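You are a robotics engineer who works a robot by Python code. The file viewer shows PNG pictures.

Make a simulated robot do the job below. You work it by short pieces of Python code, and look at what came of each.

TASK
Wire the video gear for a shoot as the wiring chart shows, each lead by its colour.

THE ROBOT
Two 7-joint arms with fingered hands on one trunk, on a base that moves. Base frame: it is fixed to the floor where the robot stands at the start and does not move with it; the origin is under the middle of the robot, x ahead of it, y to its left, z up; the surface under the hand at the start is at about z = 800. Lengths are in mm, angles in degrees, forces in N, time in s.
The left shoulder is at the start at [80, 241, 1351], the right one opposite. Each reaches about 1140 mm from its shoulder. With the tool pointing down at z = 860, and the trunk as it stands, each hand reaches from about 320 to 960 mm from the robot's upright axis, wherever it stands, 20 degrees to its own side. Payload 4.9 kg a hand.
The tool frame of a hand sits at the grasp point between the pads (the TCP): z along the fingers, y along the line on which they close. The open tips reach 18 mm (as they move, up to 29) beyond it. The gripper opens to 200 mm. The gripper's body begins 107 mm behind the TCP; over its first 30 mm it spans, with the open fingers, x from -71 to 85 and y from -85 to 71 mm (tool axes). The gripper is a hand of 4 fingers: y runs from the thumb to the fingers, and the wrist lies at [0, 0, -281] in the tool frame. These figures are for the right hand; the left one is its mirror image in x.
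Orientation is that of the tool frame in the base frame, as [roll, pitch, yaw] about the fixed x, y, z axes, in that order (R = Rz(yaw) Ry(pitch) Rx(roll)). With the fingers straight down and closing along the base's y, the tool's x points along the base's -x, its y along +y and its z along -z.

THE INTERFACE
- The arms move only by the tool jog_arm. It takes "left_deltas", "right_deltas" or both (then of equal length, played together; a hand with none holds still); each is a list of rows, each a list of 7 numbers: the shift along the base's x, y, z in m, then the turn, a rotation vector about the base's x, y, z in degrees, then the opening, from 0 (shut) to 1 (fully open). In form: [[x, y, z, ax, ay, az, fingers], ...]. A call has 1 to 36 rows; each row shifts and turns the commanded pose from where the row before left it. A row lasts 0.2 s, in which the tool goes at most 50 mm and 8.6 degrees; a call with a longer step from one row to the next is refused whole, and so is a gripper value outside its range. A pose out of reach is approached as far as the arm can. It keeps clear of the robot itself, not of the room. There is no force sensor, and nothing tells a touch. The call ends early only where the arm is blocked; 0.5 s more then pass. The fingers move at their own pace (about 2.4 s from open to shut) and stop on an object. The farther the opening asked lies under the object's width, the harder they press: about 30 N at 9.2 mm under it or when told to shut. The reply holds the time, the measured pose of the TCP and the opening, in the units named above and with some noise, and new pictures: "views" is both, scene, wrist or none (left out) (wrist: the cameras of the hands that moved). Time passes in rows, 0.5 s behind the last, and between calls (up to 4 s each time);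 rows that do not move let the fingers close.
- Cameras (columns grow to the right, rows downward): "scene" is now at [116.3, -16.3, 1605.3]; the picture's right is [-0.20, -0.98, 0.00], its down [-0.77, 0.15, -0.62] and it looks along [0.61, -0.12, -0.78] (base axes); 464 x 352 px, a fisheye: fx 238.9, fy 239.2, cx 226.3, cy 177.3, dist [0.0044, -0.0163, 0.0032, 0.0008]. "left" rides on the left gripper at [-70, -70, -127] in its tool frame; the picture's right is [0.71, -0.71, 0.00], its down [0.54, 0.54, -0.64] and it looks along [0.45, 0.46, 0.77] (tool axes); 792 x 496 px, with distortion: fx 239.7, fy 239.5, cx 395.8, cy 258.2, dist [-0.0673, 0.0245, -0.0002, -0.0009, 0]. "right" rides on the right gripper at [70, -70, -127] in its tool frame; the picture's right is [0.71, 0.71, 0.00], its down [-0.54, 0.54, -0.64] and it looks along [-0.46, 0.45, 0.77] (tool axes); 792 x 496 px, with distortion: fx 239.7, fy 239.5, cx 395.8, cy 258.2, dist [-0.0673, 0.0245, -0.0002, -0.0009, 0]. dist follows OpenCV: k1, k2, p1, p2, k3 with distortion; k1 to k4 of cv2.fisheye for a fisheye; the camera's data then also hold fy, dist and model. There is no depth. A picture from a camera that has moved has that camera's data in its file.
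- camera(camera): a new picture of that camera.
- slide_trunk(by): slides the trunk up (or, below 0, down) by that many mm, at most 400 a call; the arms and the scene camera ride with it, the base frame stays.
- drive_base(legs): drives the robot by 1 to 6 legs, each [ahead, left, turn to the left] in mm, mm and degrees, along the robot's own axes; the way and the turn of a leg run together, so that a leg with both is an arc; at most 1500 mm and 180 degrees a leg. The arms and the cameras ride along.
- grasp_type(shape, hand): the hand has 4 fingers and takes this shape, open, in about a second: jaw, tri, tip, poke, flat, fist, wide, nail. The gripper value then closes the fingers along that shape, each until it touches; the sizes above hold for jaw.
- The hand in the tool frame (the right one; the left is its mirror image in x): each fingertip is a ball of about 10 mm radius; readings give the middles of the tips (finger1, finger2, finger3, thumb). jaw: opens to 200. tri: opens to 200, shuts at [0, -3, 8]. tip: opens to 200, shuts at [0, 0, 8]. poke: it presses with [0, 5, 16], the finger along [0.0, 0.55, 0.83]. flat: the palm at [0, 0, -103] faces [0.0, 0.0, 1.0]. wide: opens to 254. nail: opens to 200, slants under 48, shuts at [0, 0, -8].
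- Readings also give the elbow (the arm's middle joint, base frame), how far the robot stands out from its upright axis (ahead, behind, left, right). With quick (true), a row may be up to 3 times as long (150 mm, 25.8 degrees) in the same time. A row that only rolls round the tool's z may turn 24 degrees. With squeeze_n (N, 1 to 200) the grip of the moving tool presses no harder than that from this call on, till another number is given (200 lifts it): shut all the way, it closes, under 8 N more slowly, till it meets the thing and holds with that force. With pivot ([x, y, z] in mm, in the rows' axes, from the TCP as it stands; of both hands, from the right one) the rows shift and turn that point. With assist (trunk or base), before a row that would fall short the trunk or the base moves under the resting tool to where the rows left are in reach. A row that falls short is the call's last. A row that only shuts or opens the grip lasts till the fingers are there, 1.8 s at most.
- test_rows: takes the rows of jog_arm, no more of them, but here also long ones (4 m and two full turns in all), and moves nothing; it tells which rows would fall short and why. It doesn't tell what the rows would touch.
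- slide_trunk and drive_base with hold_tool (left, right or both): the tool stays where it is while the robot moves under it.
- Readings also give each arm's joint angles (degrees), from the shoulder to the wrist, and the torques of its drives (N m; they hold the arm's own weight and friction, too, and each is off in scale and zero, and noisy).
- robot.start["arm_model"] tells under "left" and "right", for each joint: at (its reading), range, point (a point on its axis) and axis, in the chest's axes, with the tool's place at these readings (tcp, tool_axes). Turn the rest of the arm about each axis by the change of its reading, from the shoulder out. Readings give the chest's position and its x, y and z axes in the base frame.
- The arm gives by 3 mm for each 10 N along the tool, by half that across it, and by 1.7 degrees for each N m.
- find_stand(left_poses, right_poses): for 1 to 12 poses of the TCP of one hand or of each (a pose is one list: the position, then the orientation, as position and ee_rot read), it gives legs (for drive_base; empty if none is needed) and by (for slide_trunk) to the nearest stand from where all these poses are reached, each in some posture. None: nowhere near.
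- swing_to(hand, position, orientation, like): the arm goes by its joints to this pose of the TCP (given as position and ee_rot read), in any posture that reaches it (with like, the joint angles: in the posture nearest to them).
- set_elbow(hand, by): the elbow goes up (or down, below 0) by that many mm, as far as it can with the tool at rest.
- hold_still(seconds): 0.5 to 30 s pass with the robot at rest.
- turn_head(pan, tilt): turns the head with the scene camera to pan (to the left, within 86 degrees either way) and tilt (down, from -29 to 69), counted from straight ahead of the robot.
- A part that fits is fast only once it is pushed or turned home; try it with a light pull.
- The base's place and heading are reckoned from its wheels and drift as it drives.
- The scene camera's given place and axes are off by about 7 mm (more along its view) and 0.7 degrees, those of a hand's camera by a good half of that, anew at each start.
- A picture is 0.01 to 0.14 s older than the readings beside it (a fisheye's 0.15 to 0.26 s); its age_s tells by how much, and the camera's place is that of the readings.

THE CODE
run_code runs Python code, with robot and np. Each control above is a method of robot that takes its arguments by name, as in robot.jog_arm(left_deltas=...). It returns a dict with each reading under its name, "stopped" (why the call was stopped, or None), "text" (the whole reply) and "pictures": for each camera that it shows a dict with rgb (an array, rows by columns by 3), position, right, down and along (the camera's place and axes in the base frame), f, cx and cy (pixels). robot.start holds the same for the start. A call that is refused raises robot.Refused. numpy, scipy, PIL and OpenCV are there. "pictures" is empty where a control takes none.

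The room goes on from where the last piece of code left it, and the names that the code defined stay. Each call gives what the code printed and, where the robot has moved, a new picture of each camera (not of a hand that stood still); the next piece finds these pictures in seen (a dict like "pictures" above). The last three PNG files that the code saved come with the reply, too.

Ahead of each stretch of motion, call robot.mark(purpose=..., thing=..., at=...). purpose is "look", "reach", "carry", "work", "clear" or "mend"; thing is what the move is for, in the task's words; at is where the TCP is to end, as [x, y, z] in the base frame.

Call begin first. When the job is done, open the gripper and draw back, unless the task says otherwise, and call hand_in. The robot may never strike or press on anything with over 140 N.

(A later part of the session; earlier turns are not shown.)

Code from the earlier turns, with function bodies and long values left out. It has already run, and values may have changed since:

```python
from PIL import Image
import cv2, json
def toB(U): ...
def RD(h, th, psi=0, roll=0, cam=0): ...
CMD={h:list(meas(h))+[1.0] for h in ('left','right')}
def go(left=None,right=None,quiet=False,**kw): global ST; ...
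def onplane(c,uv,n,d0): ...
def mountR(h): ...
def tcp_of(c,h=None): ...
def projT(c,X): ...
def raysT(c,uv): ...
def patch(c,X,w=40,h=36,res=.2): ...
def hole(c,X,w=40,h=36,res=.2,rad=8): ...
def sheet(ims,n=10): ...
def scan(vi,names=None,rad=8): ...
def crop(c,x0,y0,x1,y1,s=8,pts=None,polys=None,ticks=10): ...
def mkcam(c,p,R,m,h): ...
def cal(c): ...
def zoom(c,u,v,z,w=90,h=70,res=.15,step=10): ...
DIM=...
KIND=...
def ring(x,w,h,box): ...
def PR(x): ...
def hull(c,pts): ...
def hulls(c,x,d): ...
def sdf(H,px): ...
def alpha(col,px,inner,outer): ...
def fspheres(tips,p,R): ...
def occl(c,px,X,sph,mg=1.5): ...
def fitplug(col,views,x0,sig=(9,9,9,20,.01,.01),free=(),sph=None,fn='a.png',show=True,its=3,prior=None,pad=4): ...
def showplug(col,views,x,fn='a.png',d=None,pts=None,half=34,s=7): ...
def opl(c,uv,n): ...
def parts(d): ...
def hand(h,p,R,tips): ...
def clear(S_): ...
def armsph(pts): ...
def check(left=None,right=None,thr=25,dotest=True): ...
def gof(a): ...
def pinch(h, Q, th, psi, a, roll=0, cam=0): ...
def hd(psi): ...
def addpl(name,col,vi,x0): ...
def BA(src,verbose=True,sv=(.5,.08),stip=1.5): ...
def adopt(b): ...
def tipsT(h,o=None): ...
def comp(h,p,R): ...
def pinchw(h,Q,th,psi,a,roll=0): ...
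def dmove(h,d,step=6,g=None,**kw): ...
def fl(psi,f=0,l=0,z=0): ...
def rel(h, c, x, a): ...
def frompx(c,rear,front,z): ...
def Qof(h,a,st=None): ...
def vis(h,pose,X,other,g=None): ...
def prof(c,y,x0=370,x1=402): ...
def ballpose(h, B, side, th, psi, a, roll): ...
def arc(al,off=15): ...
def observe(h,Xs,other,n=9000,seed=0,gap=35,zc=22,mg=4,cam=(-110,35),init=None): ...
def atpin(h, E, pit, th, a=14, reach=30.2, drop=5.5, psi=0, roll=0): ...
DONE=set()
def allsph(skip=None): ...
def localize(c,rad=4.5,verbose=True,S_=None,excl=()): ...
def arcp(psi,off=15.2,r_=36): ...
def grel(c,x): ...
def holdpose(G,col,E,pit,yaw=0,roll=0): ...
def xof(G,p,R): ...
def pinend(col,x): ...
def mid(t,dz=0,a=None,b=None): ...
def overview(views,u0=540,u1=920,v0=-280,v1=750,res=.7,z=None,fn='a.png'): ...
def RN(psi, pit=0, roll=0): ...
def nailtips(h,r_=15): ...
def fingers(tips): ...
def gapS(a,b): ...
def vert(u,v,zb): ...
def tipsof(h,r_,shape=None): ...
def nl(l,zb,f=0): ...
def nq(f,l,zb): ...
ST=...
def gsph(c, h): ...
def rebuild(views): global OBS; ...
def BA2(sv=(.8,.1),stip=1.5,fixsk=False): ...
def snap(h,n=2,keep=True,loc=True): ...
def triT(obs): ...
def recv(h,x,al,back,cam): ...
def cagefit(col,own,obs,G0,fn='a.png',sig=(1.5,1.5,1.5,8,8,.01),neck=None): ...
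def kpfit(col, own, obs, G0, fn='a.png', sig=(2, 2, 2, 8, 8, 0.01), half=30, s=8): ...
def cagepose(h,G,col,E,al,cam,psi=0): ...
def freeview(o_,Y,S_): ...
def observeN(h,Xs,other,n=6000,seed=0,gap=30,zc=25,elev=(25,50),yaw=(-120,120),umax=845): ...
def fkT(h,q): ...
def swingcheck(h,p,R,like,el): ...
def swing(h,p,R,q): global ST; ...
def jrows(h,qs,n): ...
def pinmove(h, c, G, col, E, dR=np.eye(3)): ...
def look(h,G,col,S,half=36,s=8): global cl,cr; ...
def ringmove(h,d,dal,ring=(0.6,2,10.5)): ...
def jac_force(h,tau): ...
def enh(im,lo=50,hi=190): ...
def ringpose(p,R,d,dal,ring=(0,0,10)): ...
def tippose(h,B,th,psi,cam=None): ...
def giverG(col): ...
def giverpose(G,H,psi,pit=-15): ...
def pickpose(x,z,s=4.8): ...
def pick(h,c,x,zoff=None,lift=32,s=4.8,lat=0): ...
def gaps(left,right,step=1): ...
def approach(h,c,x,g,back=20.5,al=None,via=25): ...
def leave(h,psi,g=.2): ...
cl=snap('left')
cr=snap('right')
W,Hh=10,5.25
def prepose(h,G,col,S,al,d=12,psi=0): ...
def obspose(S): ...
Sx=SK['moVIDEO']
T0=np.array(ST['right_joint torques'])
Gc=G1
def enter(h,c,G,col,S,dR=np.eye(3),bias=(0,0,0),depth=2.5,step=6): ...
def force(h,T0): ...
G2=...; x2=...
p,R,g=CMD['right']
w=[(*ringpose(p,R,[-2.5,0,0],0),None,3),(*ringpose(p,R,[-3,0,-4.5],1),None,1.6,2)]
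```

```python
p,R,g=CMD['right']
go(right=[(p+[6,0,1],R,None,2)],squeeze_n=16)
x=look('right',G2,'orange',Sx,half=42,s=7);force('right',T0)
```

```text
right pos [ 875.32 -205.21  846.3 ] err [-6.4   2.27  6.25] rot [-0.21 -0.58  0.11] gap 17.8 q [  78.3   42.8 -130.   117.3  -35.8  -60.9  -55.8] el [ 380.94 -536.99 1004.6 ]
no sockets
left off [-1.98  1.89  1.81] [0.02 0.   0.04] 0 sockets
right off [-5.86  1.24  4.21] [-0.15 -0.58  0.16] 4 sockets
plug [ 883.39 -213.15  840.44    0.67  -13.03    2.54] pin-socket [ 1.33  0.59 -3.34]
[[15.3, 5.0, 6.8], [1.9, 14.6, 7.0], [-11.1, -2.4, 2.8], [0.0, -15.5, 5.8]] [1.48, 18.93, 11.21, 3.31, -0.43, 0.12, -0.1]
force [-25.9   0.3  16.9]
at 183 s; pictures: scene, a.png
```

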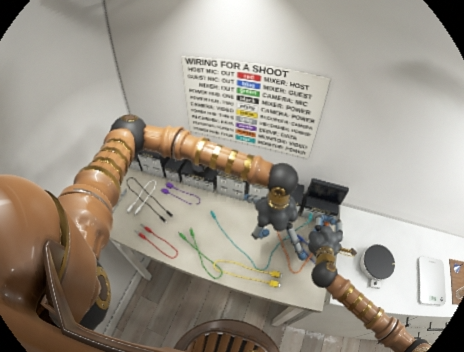

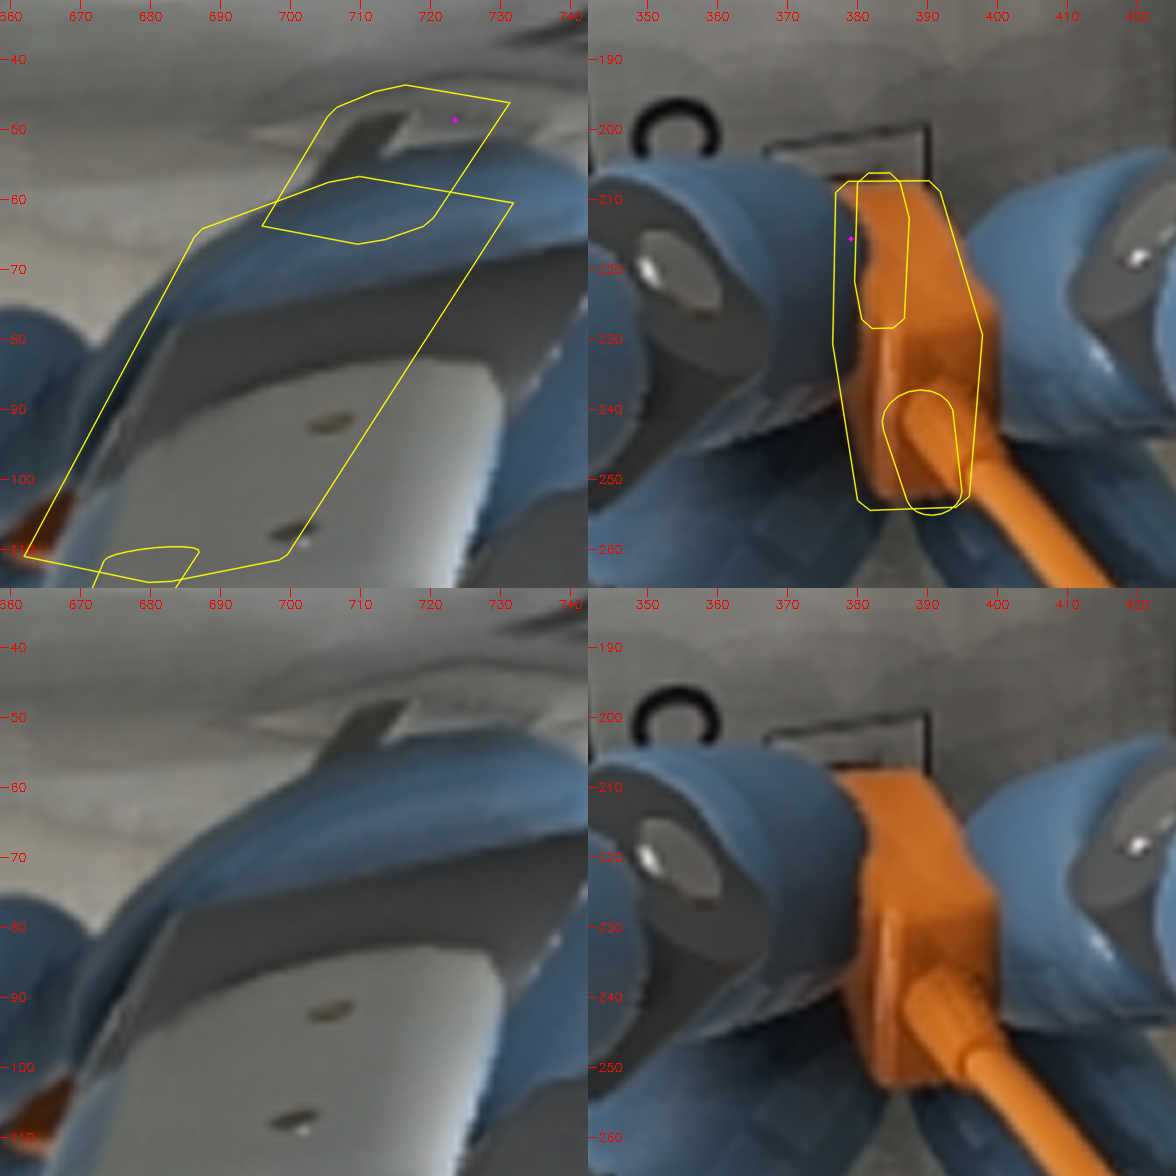

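```python
p,R,g=CMD['right']
go(right=[(p+[0,-1,5],R,None,2.5)])
x=look('right',G2,'orange',Sx,half=42,s=7);force('right',T0)
```

```text
right pos [ 879.16 -206.18  847.1 ] err [-2.55  2.3   2.05] rot [-0.05 -0.14  0.19] gap 16.7 q [  78.    43.1 -129.3  117.7  -34.5  -61.   -56.4] el [ 384.74 -542.18 1007.6 ]
no sockets
left off [-1.2   1.95  1.59] [0.09 0.04 0.  ] 0 sockets
right off [-2.18  1.99  1.23] [-0.06 -0.12  0.2 ] 1 sockets
plug [ 887.04 -213.39  842.39    0.73  -13.49    2.64] pin-socket [ 4.95  0.37 -1.56]
[[15.6, 7.3, 6.4], [-1.5, 12.2, 4.8], [-10.3, -2.2, 2.4], [0.8, -14.0, 6.1]] [2.63, 20.13, 13.45, 8.79, -2.51, 0.22, -0.33]
force [-17.1   2.8   4.9]
at 184 s; pictures: scene, a.png
```

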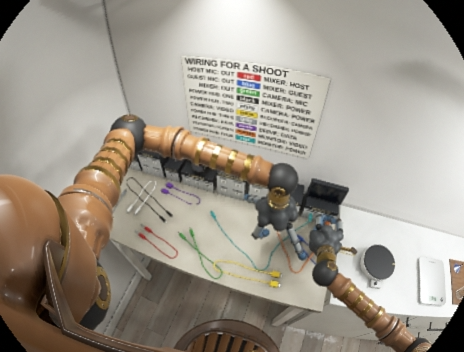

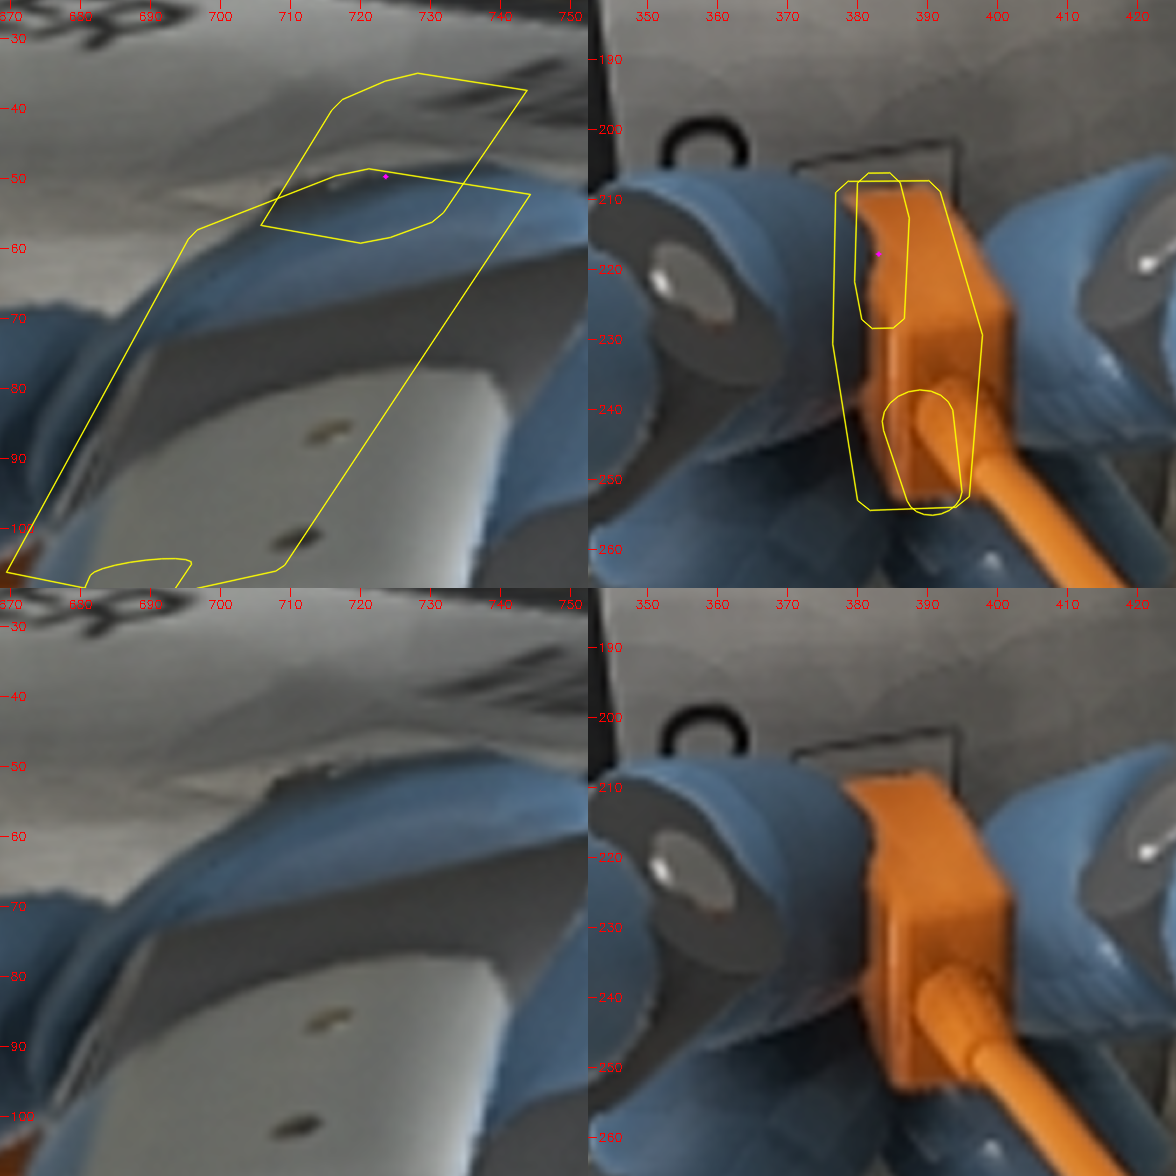

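```python
p,R,g=CMD['right']
go(right=[(*ringpose(p,R,[6,-.5,0.3],3,ring=(2,0,5)),None,2,1.5)])
x=look('right',G2,'orange',Sx,half=42,s=7);force('right',T0)
```

```text
right pos [ 882.94 -206.25  849.3 ] err [-4.95  2.73  3.74] rot [-0.3  -0.27  0.07] gap 17.7 q [  76.1   43.6 -126.9  118.3  -29.3  -62.6  -59.2] el [ 388.63 -538.56 1010.6 ]
no sockets
left off [-1.72  1.89  1.63] [ 0.09  0.03 -0.01] 0 sockets
right off [-5.15  2.83  2.15] [-0.24 -0.29  0.12] 1 sockets
plug [ 890.03 -213.07  843.48    0.6   -16.32    2.47] pin-socket [ 7.65  0.64 -1.52]
[[16.7, 8.3, 7.1], [-0.7, 10.3, 4.6], [-9.0, -1.9, 2.4], [0.0, -12.8, 5.3]] [2.81, 23.09, 14.71, 7.15, -3.0, 0.12, -0.41]
force [-21.1   4.4   5.8]
at 185 s; pictures: scene, right, a.png
```

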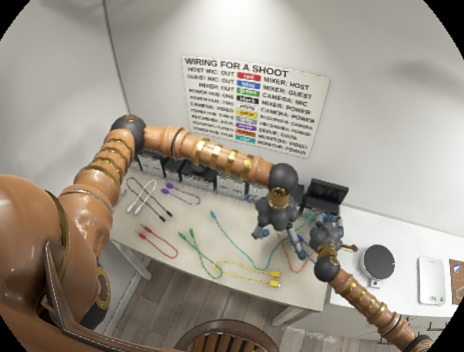

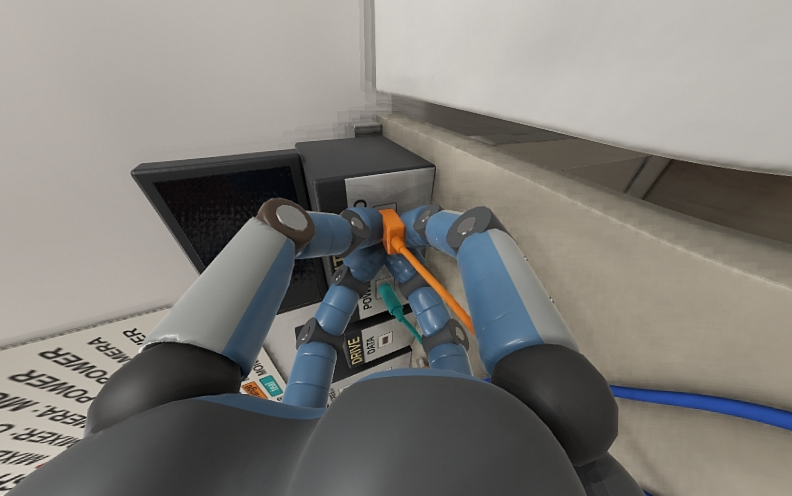

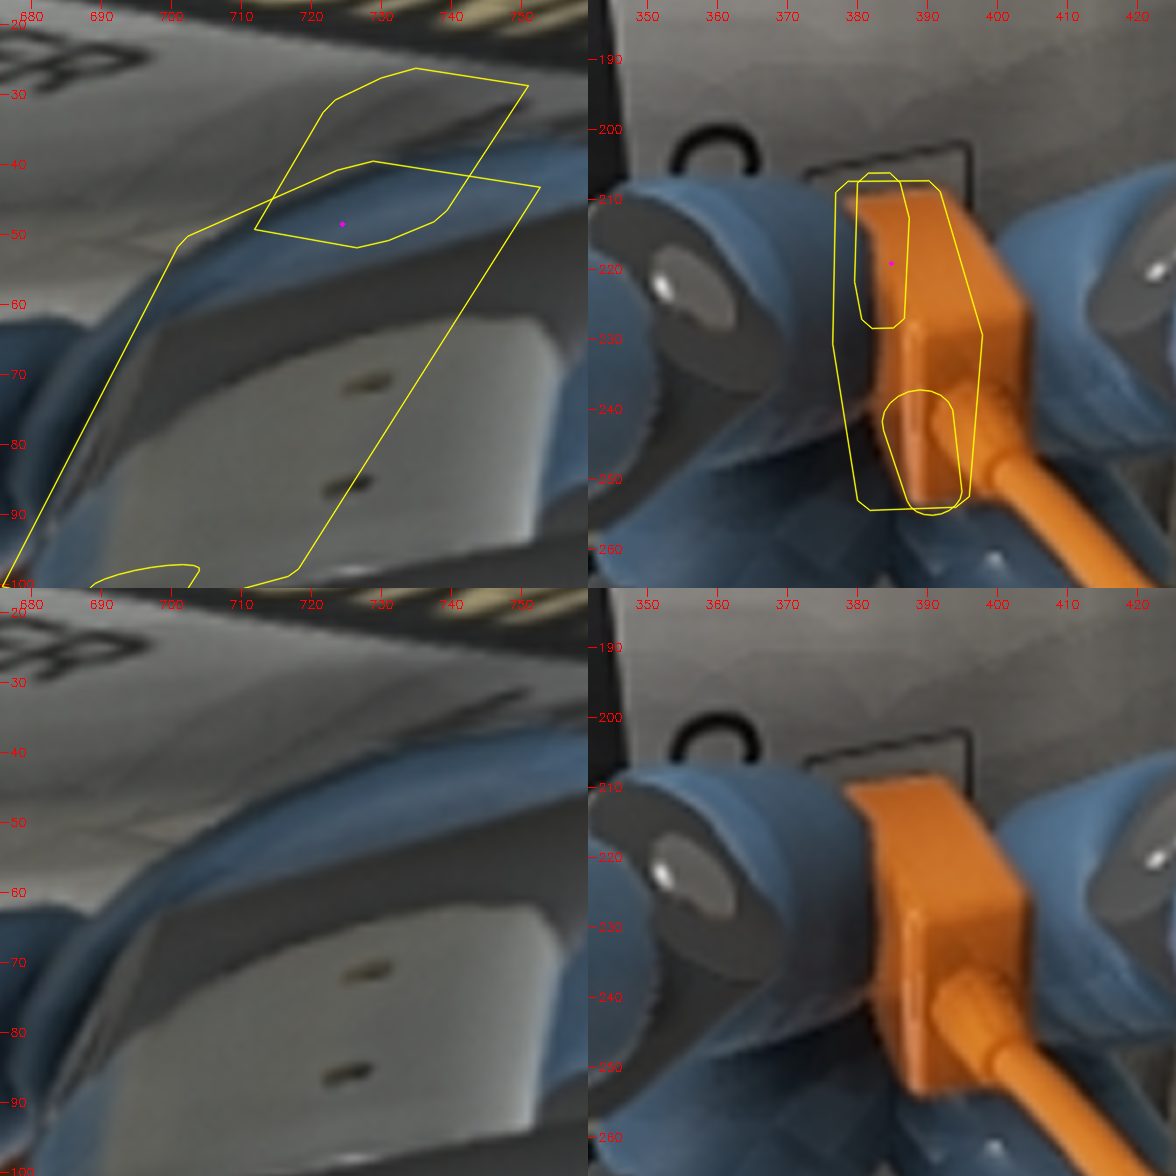

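```python
x3,G3=kpfit('orange',cr,[(cr,(0,-W,Hh),(377.8,209.7),.8),(cr,(0,-W,-Hh),(391.5,208.2),.6),(cr,(-27.7,-W,Hh),(388.3,227.7),.6),(cr,(-27.7,-W,-Hh),(404.7,225),.6),(cr,(-27.7,W,Hh),(387.5,254),.8),(cr,-38.7,(401,249.3),1.)],G2,sig=(3,3,3,12,25,8),half=40,s=8,fn=None)
print(pinend('orange',x3)-Sx)
cc=cal(cr);ims=[]
for d in (0,2,4):
    xs=np.r_[Sx-[13.85+d,0,0],0,0,0];ims.append(crop(cc,365,195,415,260,9,polys=hulls(cc,xs,DIM['hdmi'])[:2]+[projT(cc,Sx+np.array([[0,14.5,9],[0,-14.5,9],[0,-14.5,-9],[0,14.5,-9]]))]))
Image.fromarray(np.hstack(ims)).save('a.png')
```

```text
res [-0.2  -0.1   0.12 -0.03 -0.04 -0.28 -0.11  0.23  0.09  0.21  0.13  0.01] plug [ 890.37 -211.96  840.63    3.8    -7.29    2.18] 
 in hand: centre [ 6.27 -1.5  10.02] axis [-26.97 -15.45  95.05] pin end [ 0.38 -4.88 30.79] | pin at [ 911.99 -210.53  837.86]
[ 8.65  2.96 -0.99]
at 185 s; pictures: a.png
```

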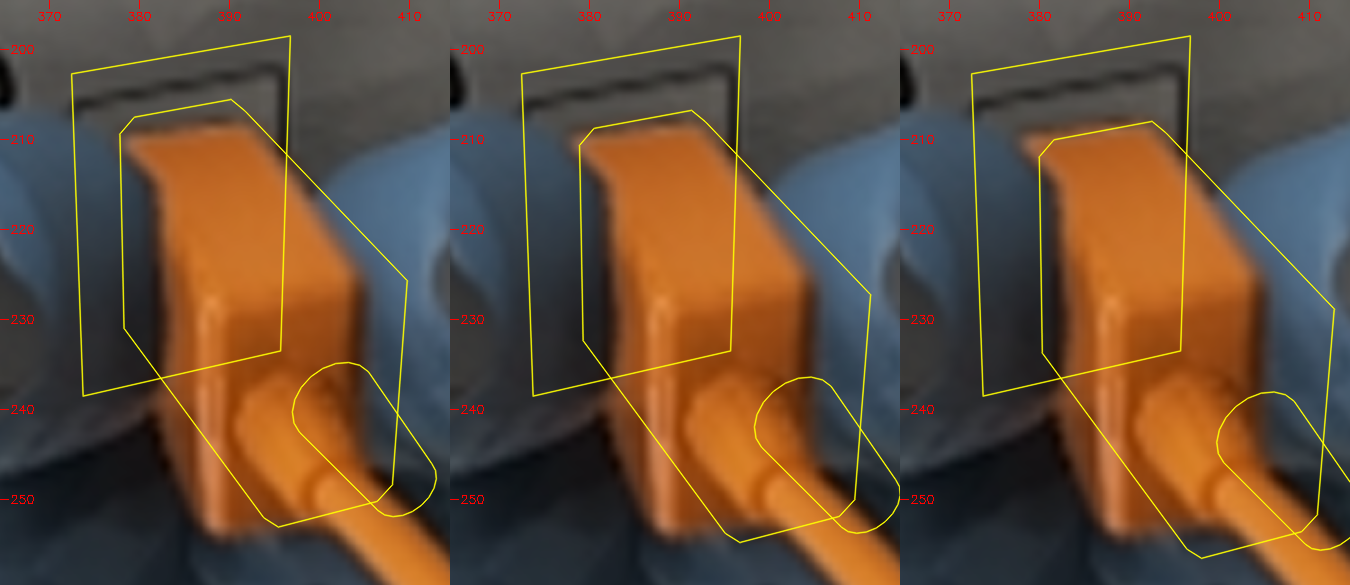

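```python
p,R,g=CMD['right']
go(right=[(p+[4,0,0],R,None,2)])
x=look('right',G3,'orange',Sx,half=42,s=7);force('right',T0)
```

```text
right pos [ 883.13 -205.79  848.6 ] err [-8.76  3.19  3.04] rot [-0.2  -0.31  0.17] gap 18.2 q [  76.3   43.2 -126.6  118.   -29.3  -62.2  -59.7] el [ 389.29 -537.7  1009.4 ]
no sockets
left off [-2.45  1.99  2.31] [ 0.07 -0.06 -0.1 ] 0 sockets
right off [-7.65  2.8   2.01] [-0.23 -0.35  0.12] 1 sockets
plug [ 891.88 -212.    840.51    3.8    -7.24    2.19] pin-socket [10.16  2.92 -1.1 ]
[[16.7, 8.3, 7.1], [-0.7, 10.3, 4.6], [-9.8, -1.5, 1.7], [0.0, -11.3, 4.6]] [1.52, 21.8, 17.14, 5.75, -4.16, 0.52, -0.43]
force [-33.6   0.9   8.4]
at 186 s; pictures: scene, a.png
```

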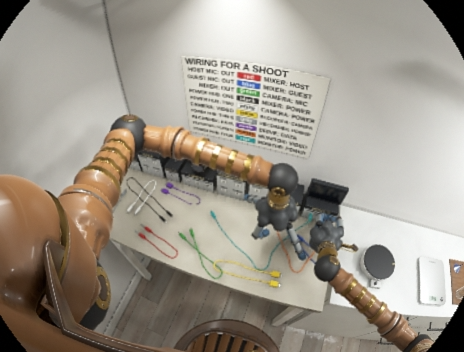

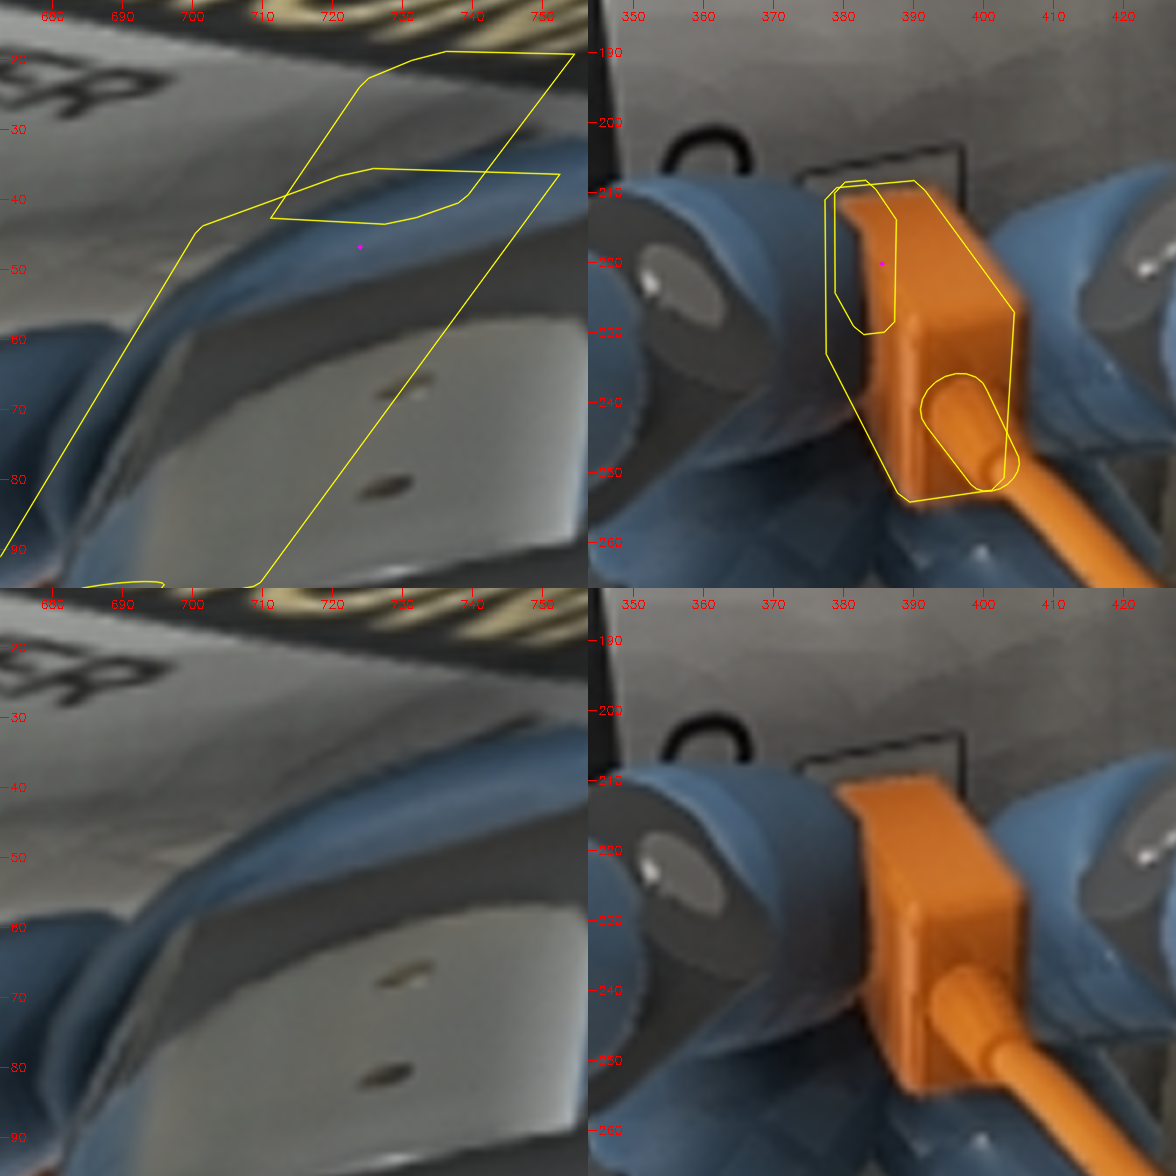

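```python
def release(h,c,g0=.09,up=60,keep=1.5):
    p,R,g=CMD[h];o=c['off'];p0=p+[min(0,o[0]+keep),0,0]
    return [(p0,R,0,10),(p0+[-1.5,0,0],R,g0,10),(*ringpose(p0,R,[-9,0,1],2),g0+.02,5,3),(*ringpose(p0,R,[-26,0,3],8),g0+.05,9,5),(*ringpose(p0,R,[-48,0,16],11),.24,14,5),(*ringpose(p0,R,[-62,0,up],8),.3,25,5)]
w=release('right',cr,.13)
robot.mark(purpose='clear',thing='orange plug in MONITOR VIDEO',at=toB(w[-1][0]).tolist())
go(right=w,squeeze_n=200)
DONE.add('moVIDEO')
def seat(col,S,fn='a.png'):
    global cl,cr
    cl=snap('left',3);cr=snap('right',3);xs=np.r_[S-[13.85,0,0],0,0,0];ims=[]
    for c in (cl,cr):
        cc=cal(c);m=projT(cc,xs[:3]+[-2,0,0])[0];sc=np.linalg.norm(projT(cc,xs[:3]+np.array([[-22,0,0],[20,0,0]]))-m,axis=1).max()
        if not(0<m[0]<792 and 0<m[1]<496): continue
        hf=int(max(24,sc+10));s=max(4,int(300/hf));m=m.astype(int);b=(m[0]-hf,m[1]-hf,m[0]+hf,m[1]+hf,s)
        ims.append(cv2.resize(crop(cc,*b,polys=hulls(cc,xs,DIM[KIND[col]])[:2]),(600,600)))
    Image.fromarray(np.hstack(ims)).save(fn)
seat('orange',Sx)
overview([cl,cr],u0=560,u1=920,v0=-270,v1=330,res=.5,fn='b.png');
```

```text
right pos [ 827.8  -208.37  907.1 ] err [3.38 0.61 0.32] rot [-0.09  0.2   0.02] gap 61.0 q [  77.    48.  -125.1  133.3  -14.9  -76.2  -67.2] el [ 398.67 -567.4  1035.1 ]
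no sockets
left off [-1.3   1.58  2.32] [0.11 0.06 0.  ] 0 sockets
right off [ 3.28  0.85 -0.79] [-0.1   0.21  0.05] 5 sockets
at 188 s; pictures: scene, right, a.png, b.png
```

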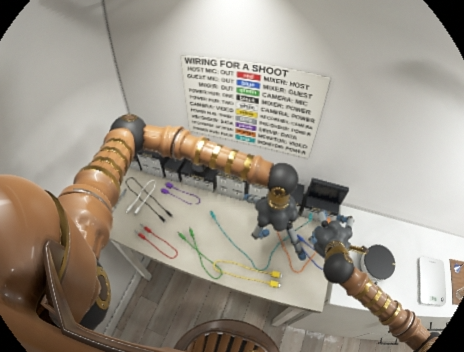

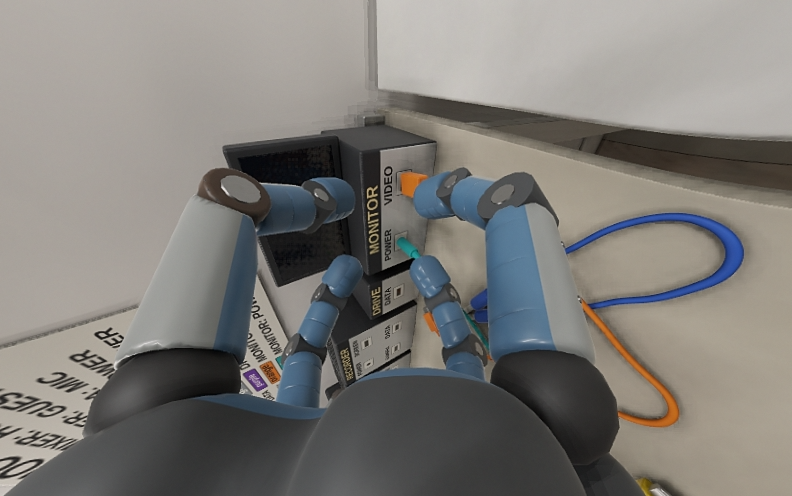

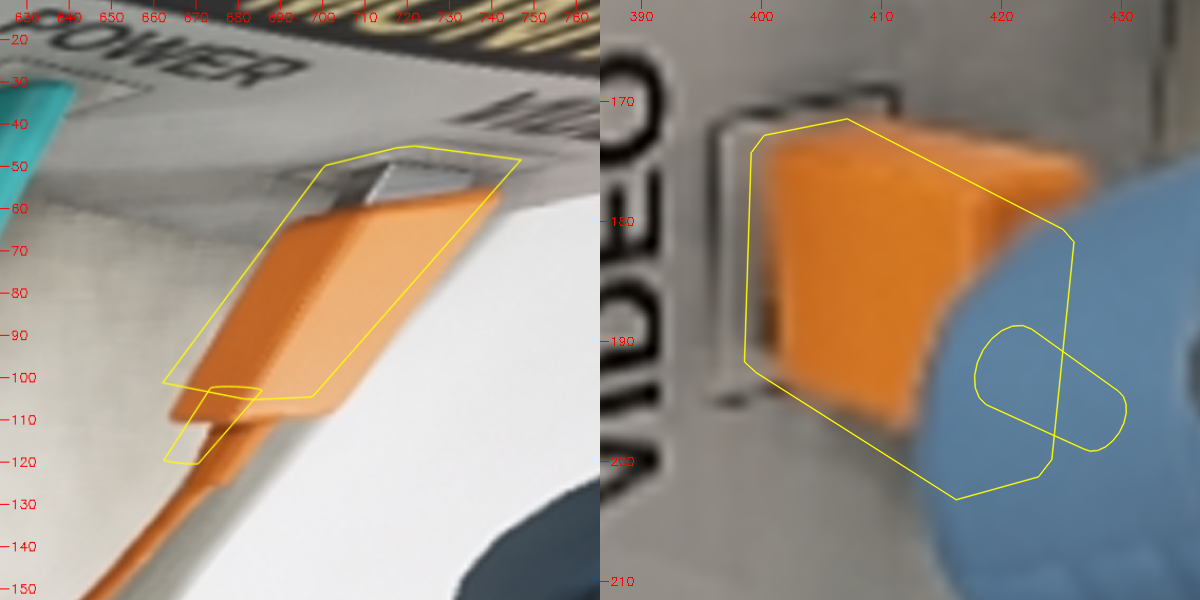

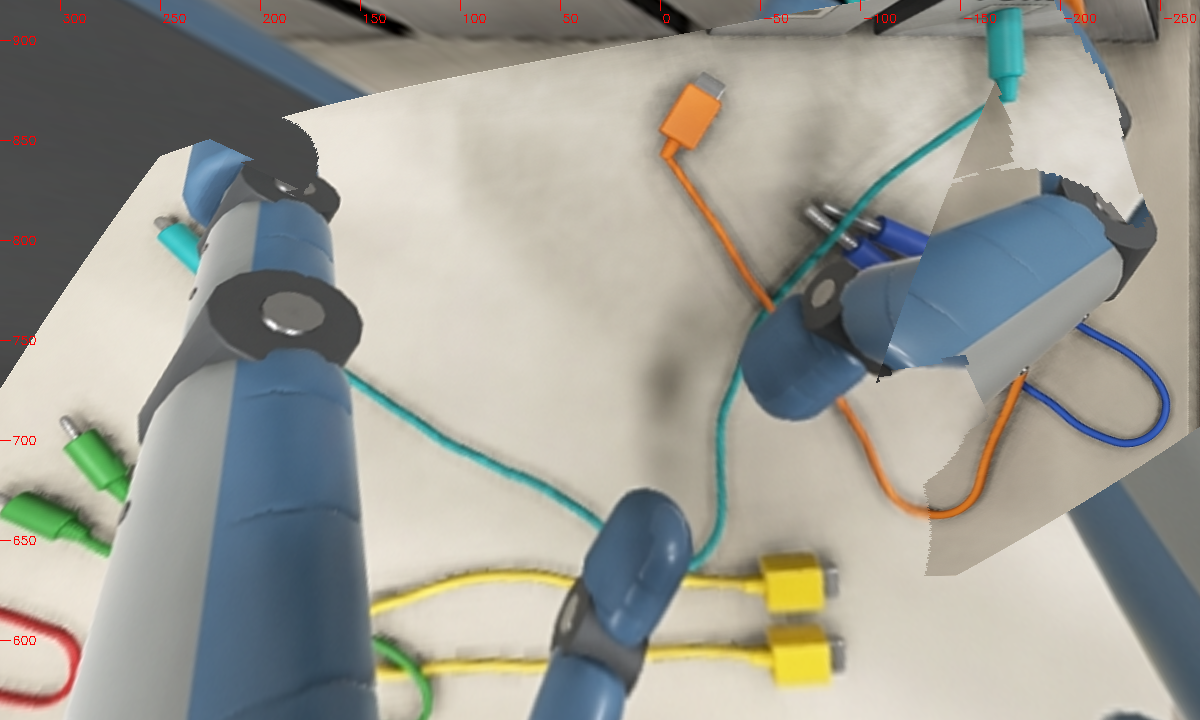

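```python
cl['tcp']=(cl['tcp'][0],cl['tcp'][1])
x0=np.r_[Sx-[18,1,0],8,0,0]
xs,_=kpfit('orange',cr,[(cl,(0,W,Hh),(707.5,60.3),.8),(cl,(0,-W,Hh),(742.5,55),.8),(cl,(-27.7,W,Hh),(675.5,110),.8),(cl,(-27.7,-W,Hh),(703,107.5),.8),(cl,(0,W,-Hh),(692,64),.8),(cl,(-27.7,W,-Hh),(664,109.5),.8),(cl,-38.7,(674,124.5),1),(cr,(0,-W,Hh),(400.3,173.8),.5),(cr,(0,W,Hh),(401.7,193.6),.5),(cr,(-27.7,-W,Hh),(417.5,177.5),.5),(cr,(-27.7,-W,-Hh),(427.5,175),.5)],grel(cr,x0),sig=(5,5,5,20,20,10),half=50,s=6)
print(pinend('orange',xs)-Sx, 'rear',xs[:3]-13.85*PR(xs)[:,0]-Sx)
```

```text
res [ 0.68 -0.71  0.69 -0.42  0.41  0.17  0.56  0.41 -1.3  -0.29 -1.09  0.65 -0.75  0.75  0.12 -0.33  0.32  0.41  0.16 -0.16 -0.01  0.03] plug [ 885.48 -216.67  839.13   10.48   -1.75   -1.02] 
 in hand: centre [21.48 13.12 85.14] axis [-50.05 -23.03  83.46] pin end [ 10.54   8.09 103.37] | pin at [ 906.96 -212.69  838.47]
[ 3.62  0.79 -0.39] rear [-31.47  -5.7    0.7 ]
at 188 s; pictures: a.png
```

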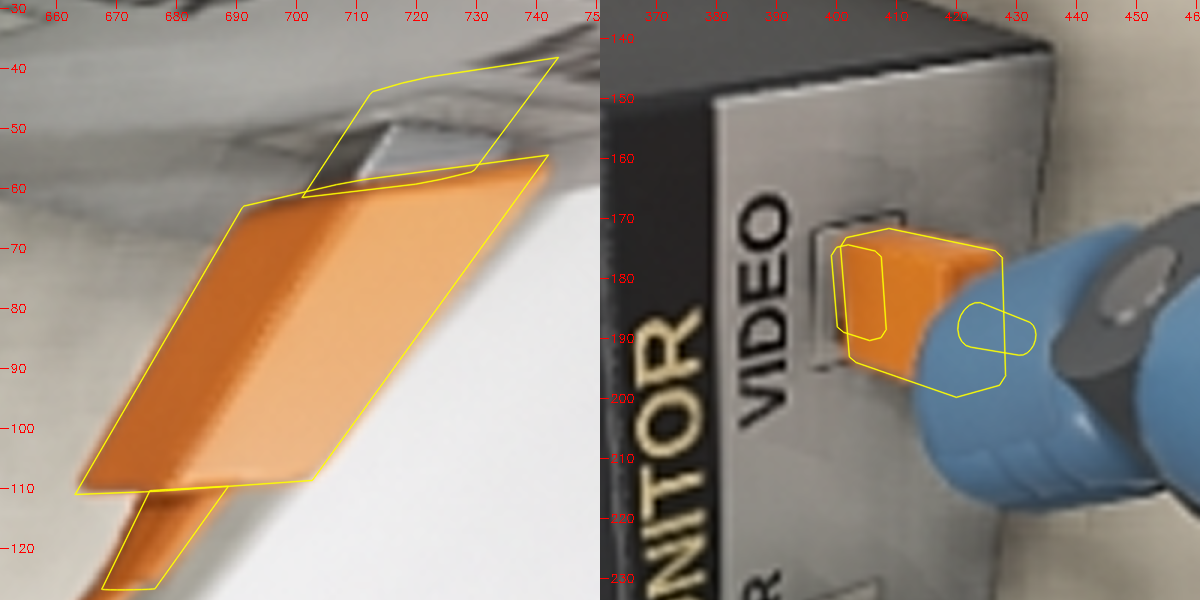

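```python
def pairpose(h,B,a,th=68,psi=0):
    R=RD(h,th,psi,0,90 if h=='right' else -90);r_=a*2**.5;t=tipsof(h,r_,'jaw')@R.T;i=np.argsort(t[:,2])[:2]
    return np.array(B,float)-t[i].mean(0),R,(r_-10)/100
rear=xs[:3]-13.85*PR(xs)[:,0];off=np.array([1.5,0,-.5])
w=[(*pairpose('right',rear+[-28,0,22]-off,19,64,4),18,5),(*pairpose('right',rear+[-17,-.5,0]-off,19,68,4),9,3),(*pairpose('right',rear+[-14,-.5,0]-off,12.7,68,4),4,3)]
check(right=w,dotest=False)
robot.mark(purpose='mend',thing='orange plug in MONITOR VIDEO, pushed home',at=toB(w[-1][0]+[12,4,0]).tolist())
go(right=w)
cl=snap('left');cr=snap('right');T0=np.array(ST['right_joint torques'])
def balls(h,c): p,R=c['tcp'];return p+np.array(ST[h+'_fingertips'])@R.T
print(balls('right',cr)-rear)
showplug('orange',[cl,cr],xs,half=50,s=6);
```

```text
{'hands': (30.5, 0.0), ('right', 'table'): (15.1, 6.0, 12.0), ('right', 'mon'): (24.7, 4.0, 54.0), ('right', 'cab'): (12.7, 6.0, 12.0)}
right qmin [  81.   48. -133.  121.  -34.  -67.  -65.    0.] qmax [  83.   49. -128.  130.  -19.  -56.  -54.    0.] end [  82.   49. -133.  121.  -34.  -56.  -54.    0.]
right pos [ 856.17 -220.52  853.9 ] err [ 2.45 -0.65 -0.93] rot [-0.09 -0.08 -0.26] gap 19.4 q [  83.8   47.3 -133.5  121.6  -34.1  -55.   -55.7] el [ 353.84 -568.83 1027.2 ]
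no sockets
left off [-1.23  1.39  2.27] [0.12 0.06 0.  ] 0 sockets
right off [ 1.94 -0.26 -1.71] [-0.17 -0.09 -0.22] 5 sockets
[[-13.9  -10.67   3.54]
 [-15.2    9.22   3.78]
 [ -9.39   8.1   20.69]
 [ -5.68 -10.08  20.81]]
at 191 s; pictures: scene, right, a.png
```

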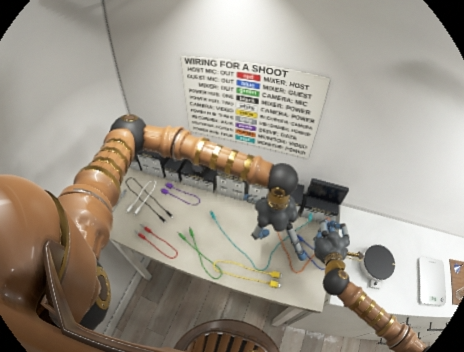

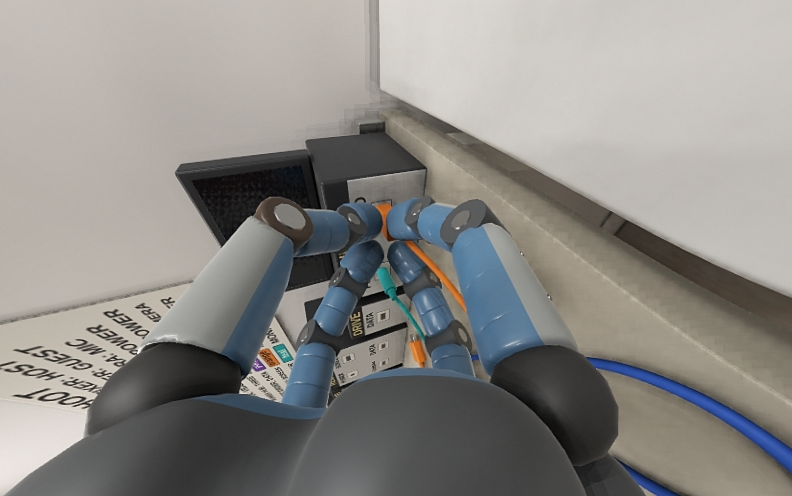

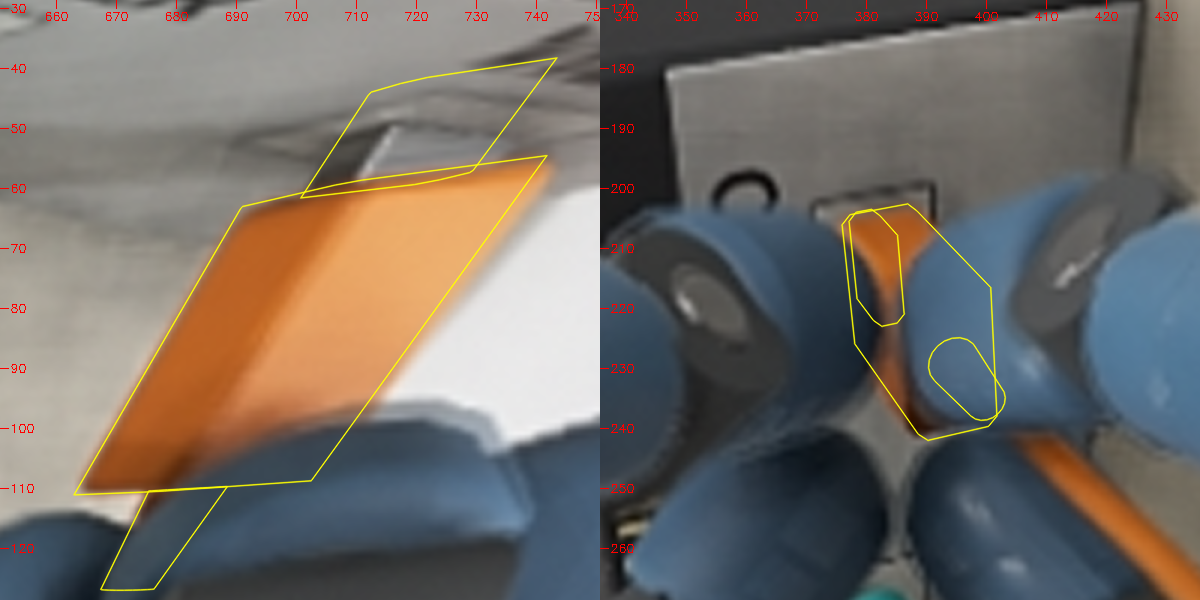

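```python
o=robot.camera(camera='right');print([k for k in o.keys()]);print(o['text'][:900])
print(ST['right_fingertips'],CMD['right'][2])
cl=snap('left');cr=snap('right');showplug('orange',[cl,cr],xs,half=50,s=6);
```

```text
['stopped', 'text', 'taken', 'pictures']
taken
[[13.1, -0.8, 5.3], [-1.2, 13.1, 5.2], [-12.7, -0.6, 4.2], [-0.4, -14.3, 6.5]] 0.07960512242138307
no sockets
left off [-1.22  1.46  2.22] [0.12 0.06 0.  ] 0 sockets
right off [ 1.93 -0.2  -1.63] [-0.17 -0.09 -0.22] 5 sockets
at 191 s; pictures: a.png
```

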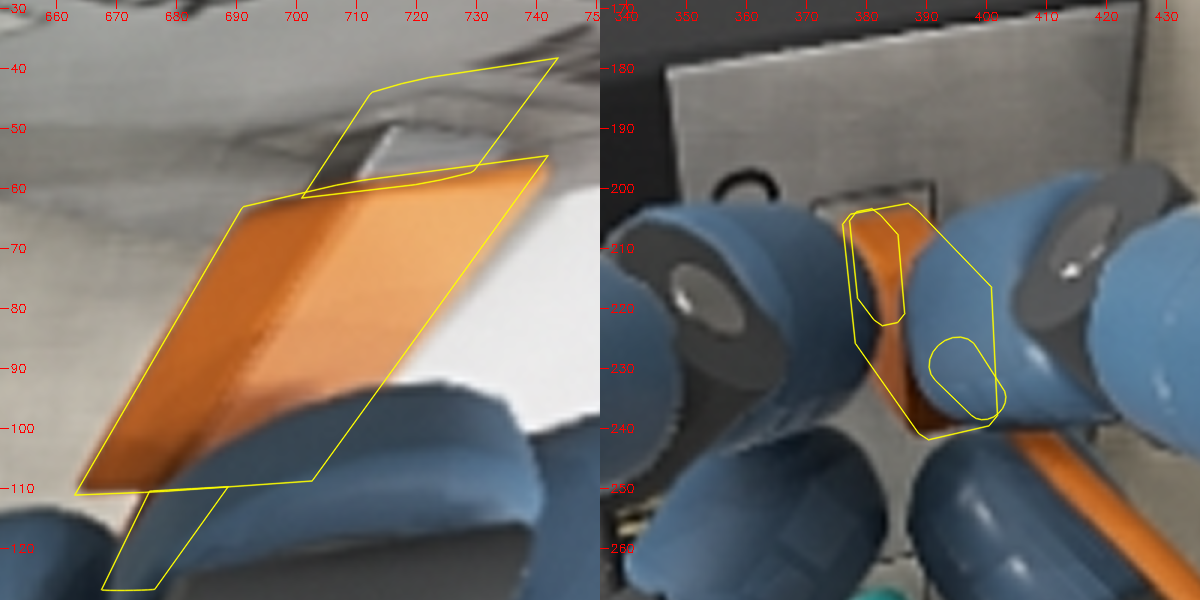

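```python
p,R,g=CMD['right']
go(right=[(p+[5,.5,0],R,None,2.5),(p+[10,4.5,-.3],R,None,2.2),(p+[14,6,-.3],R,None,2.2)])
seat('orange',Sx);print(balls('right',cr)-Sx);force('right',T0)
```

```text
right pos [ 862.84 -218.04  852.1 ] err [-4.88 -4.17 -2.43] rot [-0.37  0.71 -0.37] gap 17.6 q [  82.1   46.9 -131.9  120.7  -32.2  -55.5  -56.6] el [ 363.4  -564.15 1023.9 ]
no sockets
left off [-0.89  1.02  1.96] [ 0.09 -0.02 -0.16] 0 sockets
right off [-5.34 -4.   -3.29] [-0.32  0.74 -0.38] 4 sockets
[[-37.5  -17.92  -3.6 ]
 [-38.4    9.38  -3.31]
 [-30.46   8.36  20.62]
 [-27.93 -17.05  20.59]]
force [-13.4  -3.5  -1.2]
at 193 s; pictures: scene, right, a.png
```

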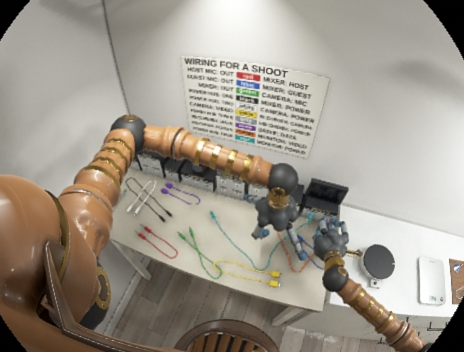

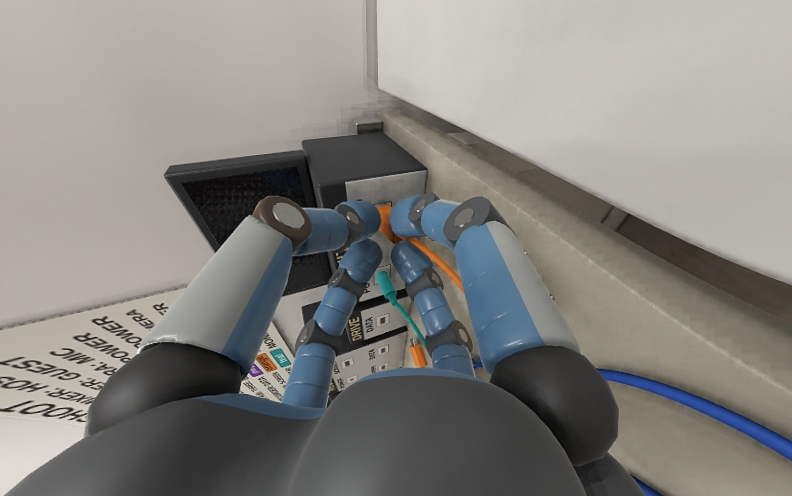

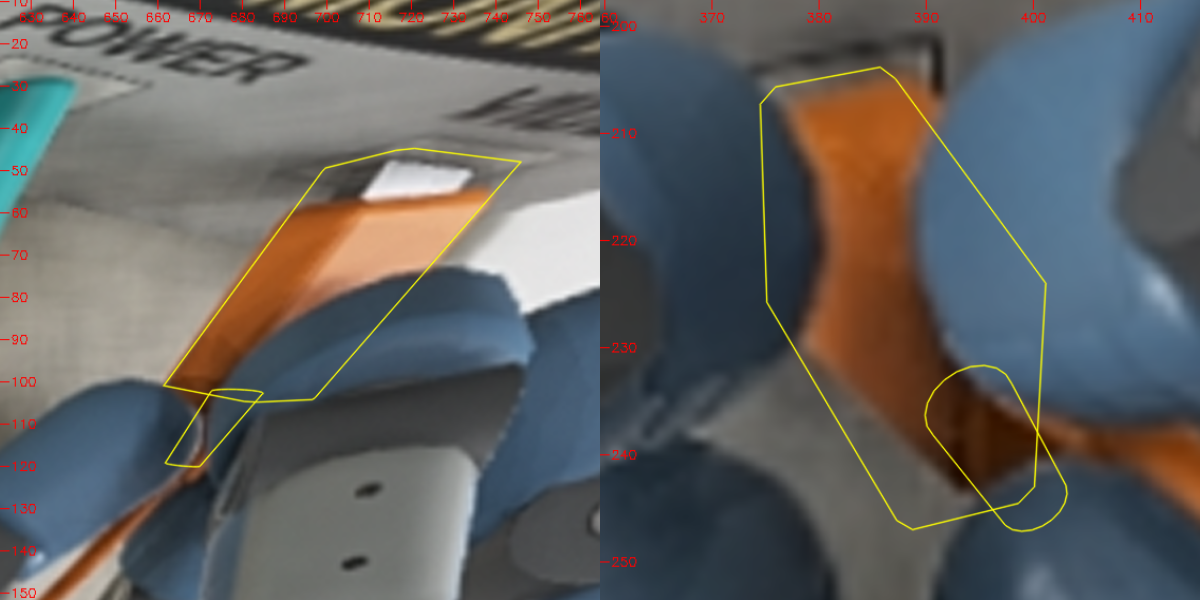

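```python
p,R,g=CMD['right']
go(right=[(p+[3,3.5,3],R,None,2.5),(p+[7,4.5,4],R,None,2.2)])
seat('orange',Sx);print(balls('right',cr)-Sx);force('right',T0)
```

```text
right pos [ 863.81 -215.37  857.6 ] err [-10.91  -6.    -0.93] rot [-0.54  1.82 -1.03] gap 17.2 q [  81.    46.5 -130.5  121.5  -29.5  -57.6  -58.8] el [ 368.53 -561.43 1023.2 ]
no sockets
left off [-1.4   0.99  2.29] [ 0.1  -0.03 -0.16] 0 sockets
right off [-11.64  -5.95  -2.56] [-0.64  1.85 -1.06] 3 sockets
[[-37.47 -17.38  -3.2 ]
 [-37.49  11.65   4.31]
 [-29.45  10.84  25.07]
 [-27.23 -14.61  25.14]]
force [-31.7 -10.3  -1.4]
at 194 s; pictures: scene, right, a.png
```

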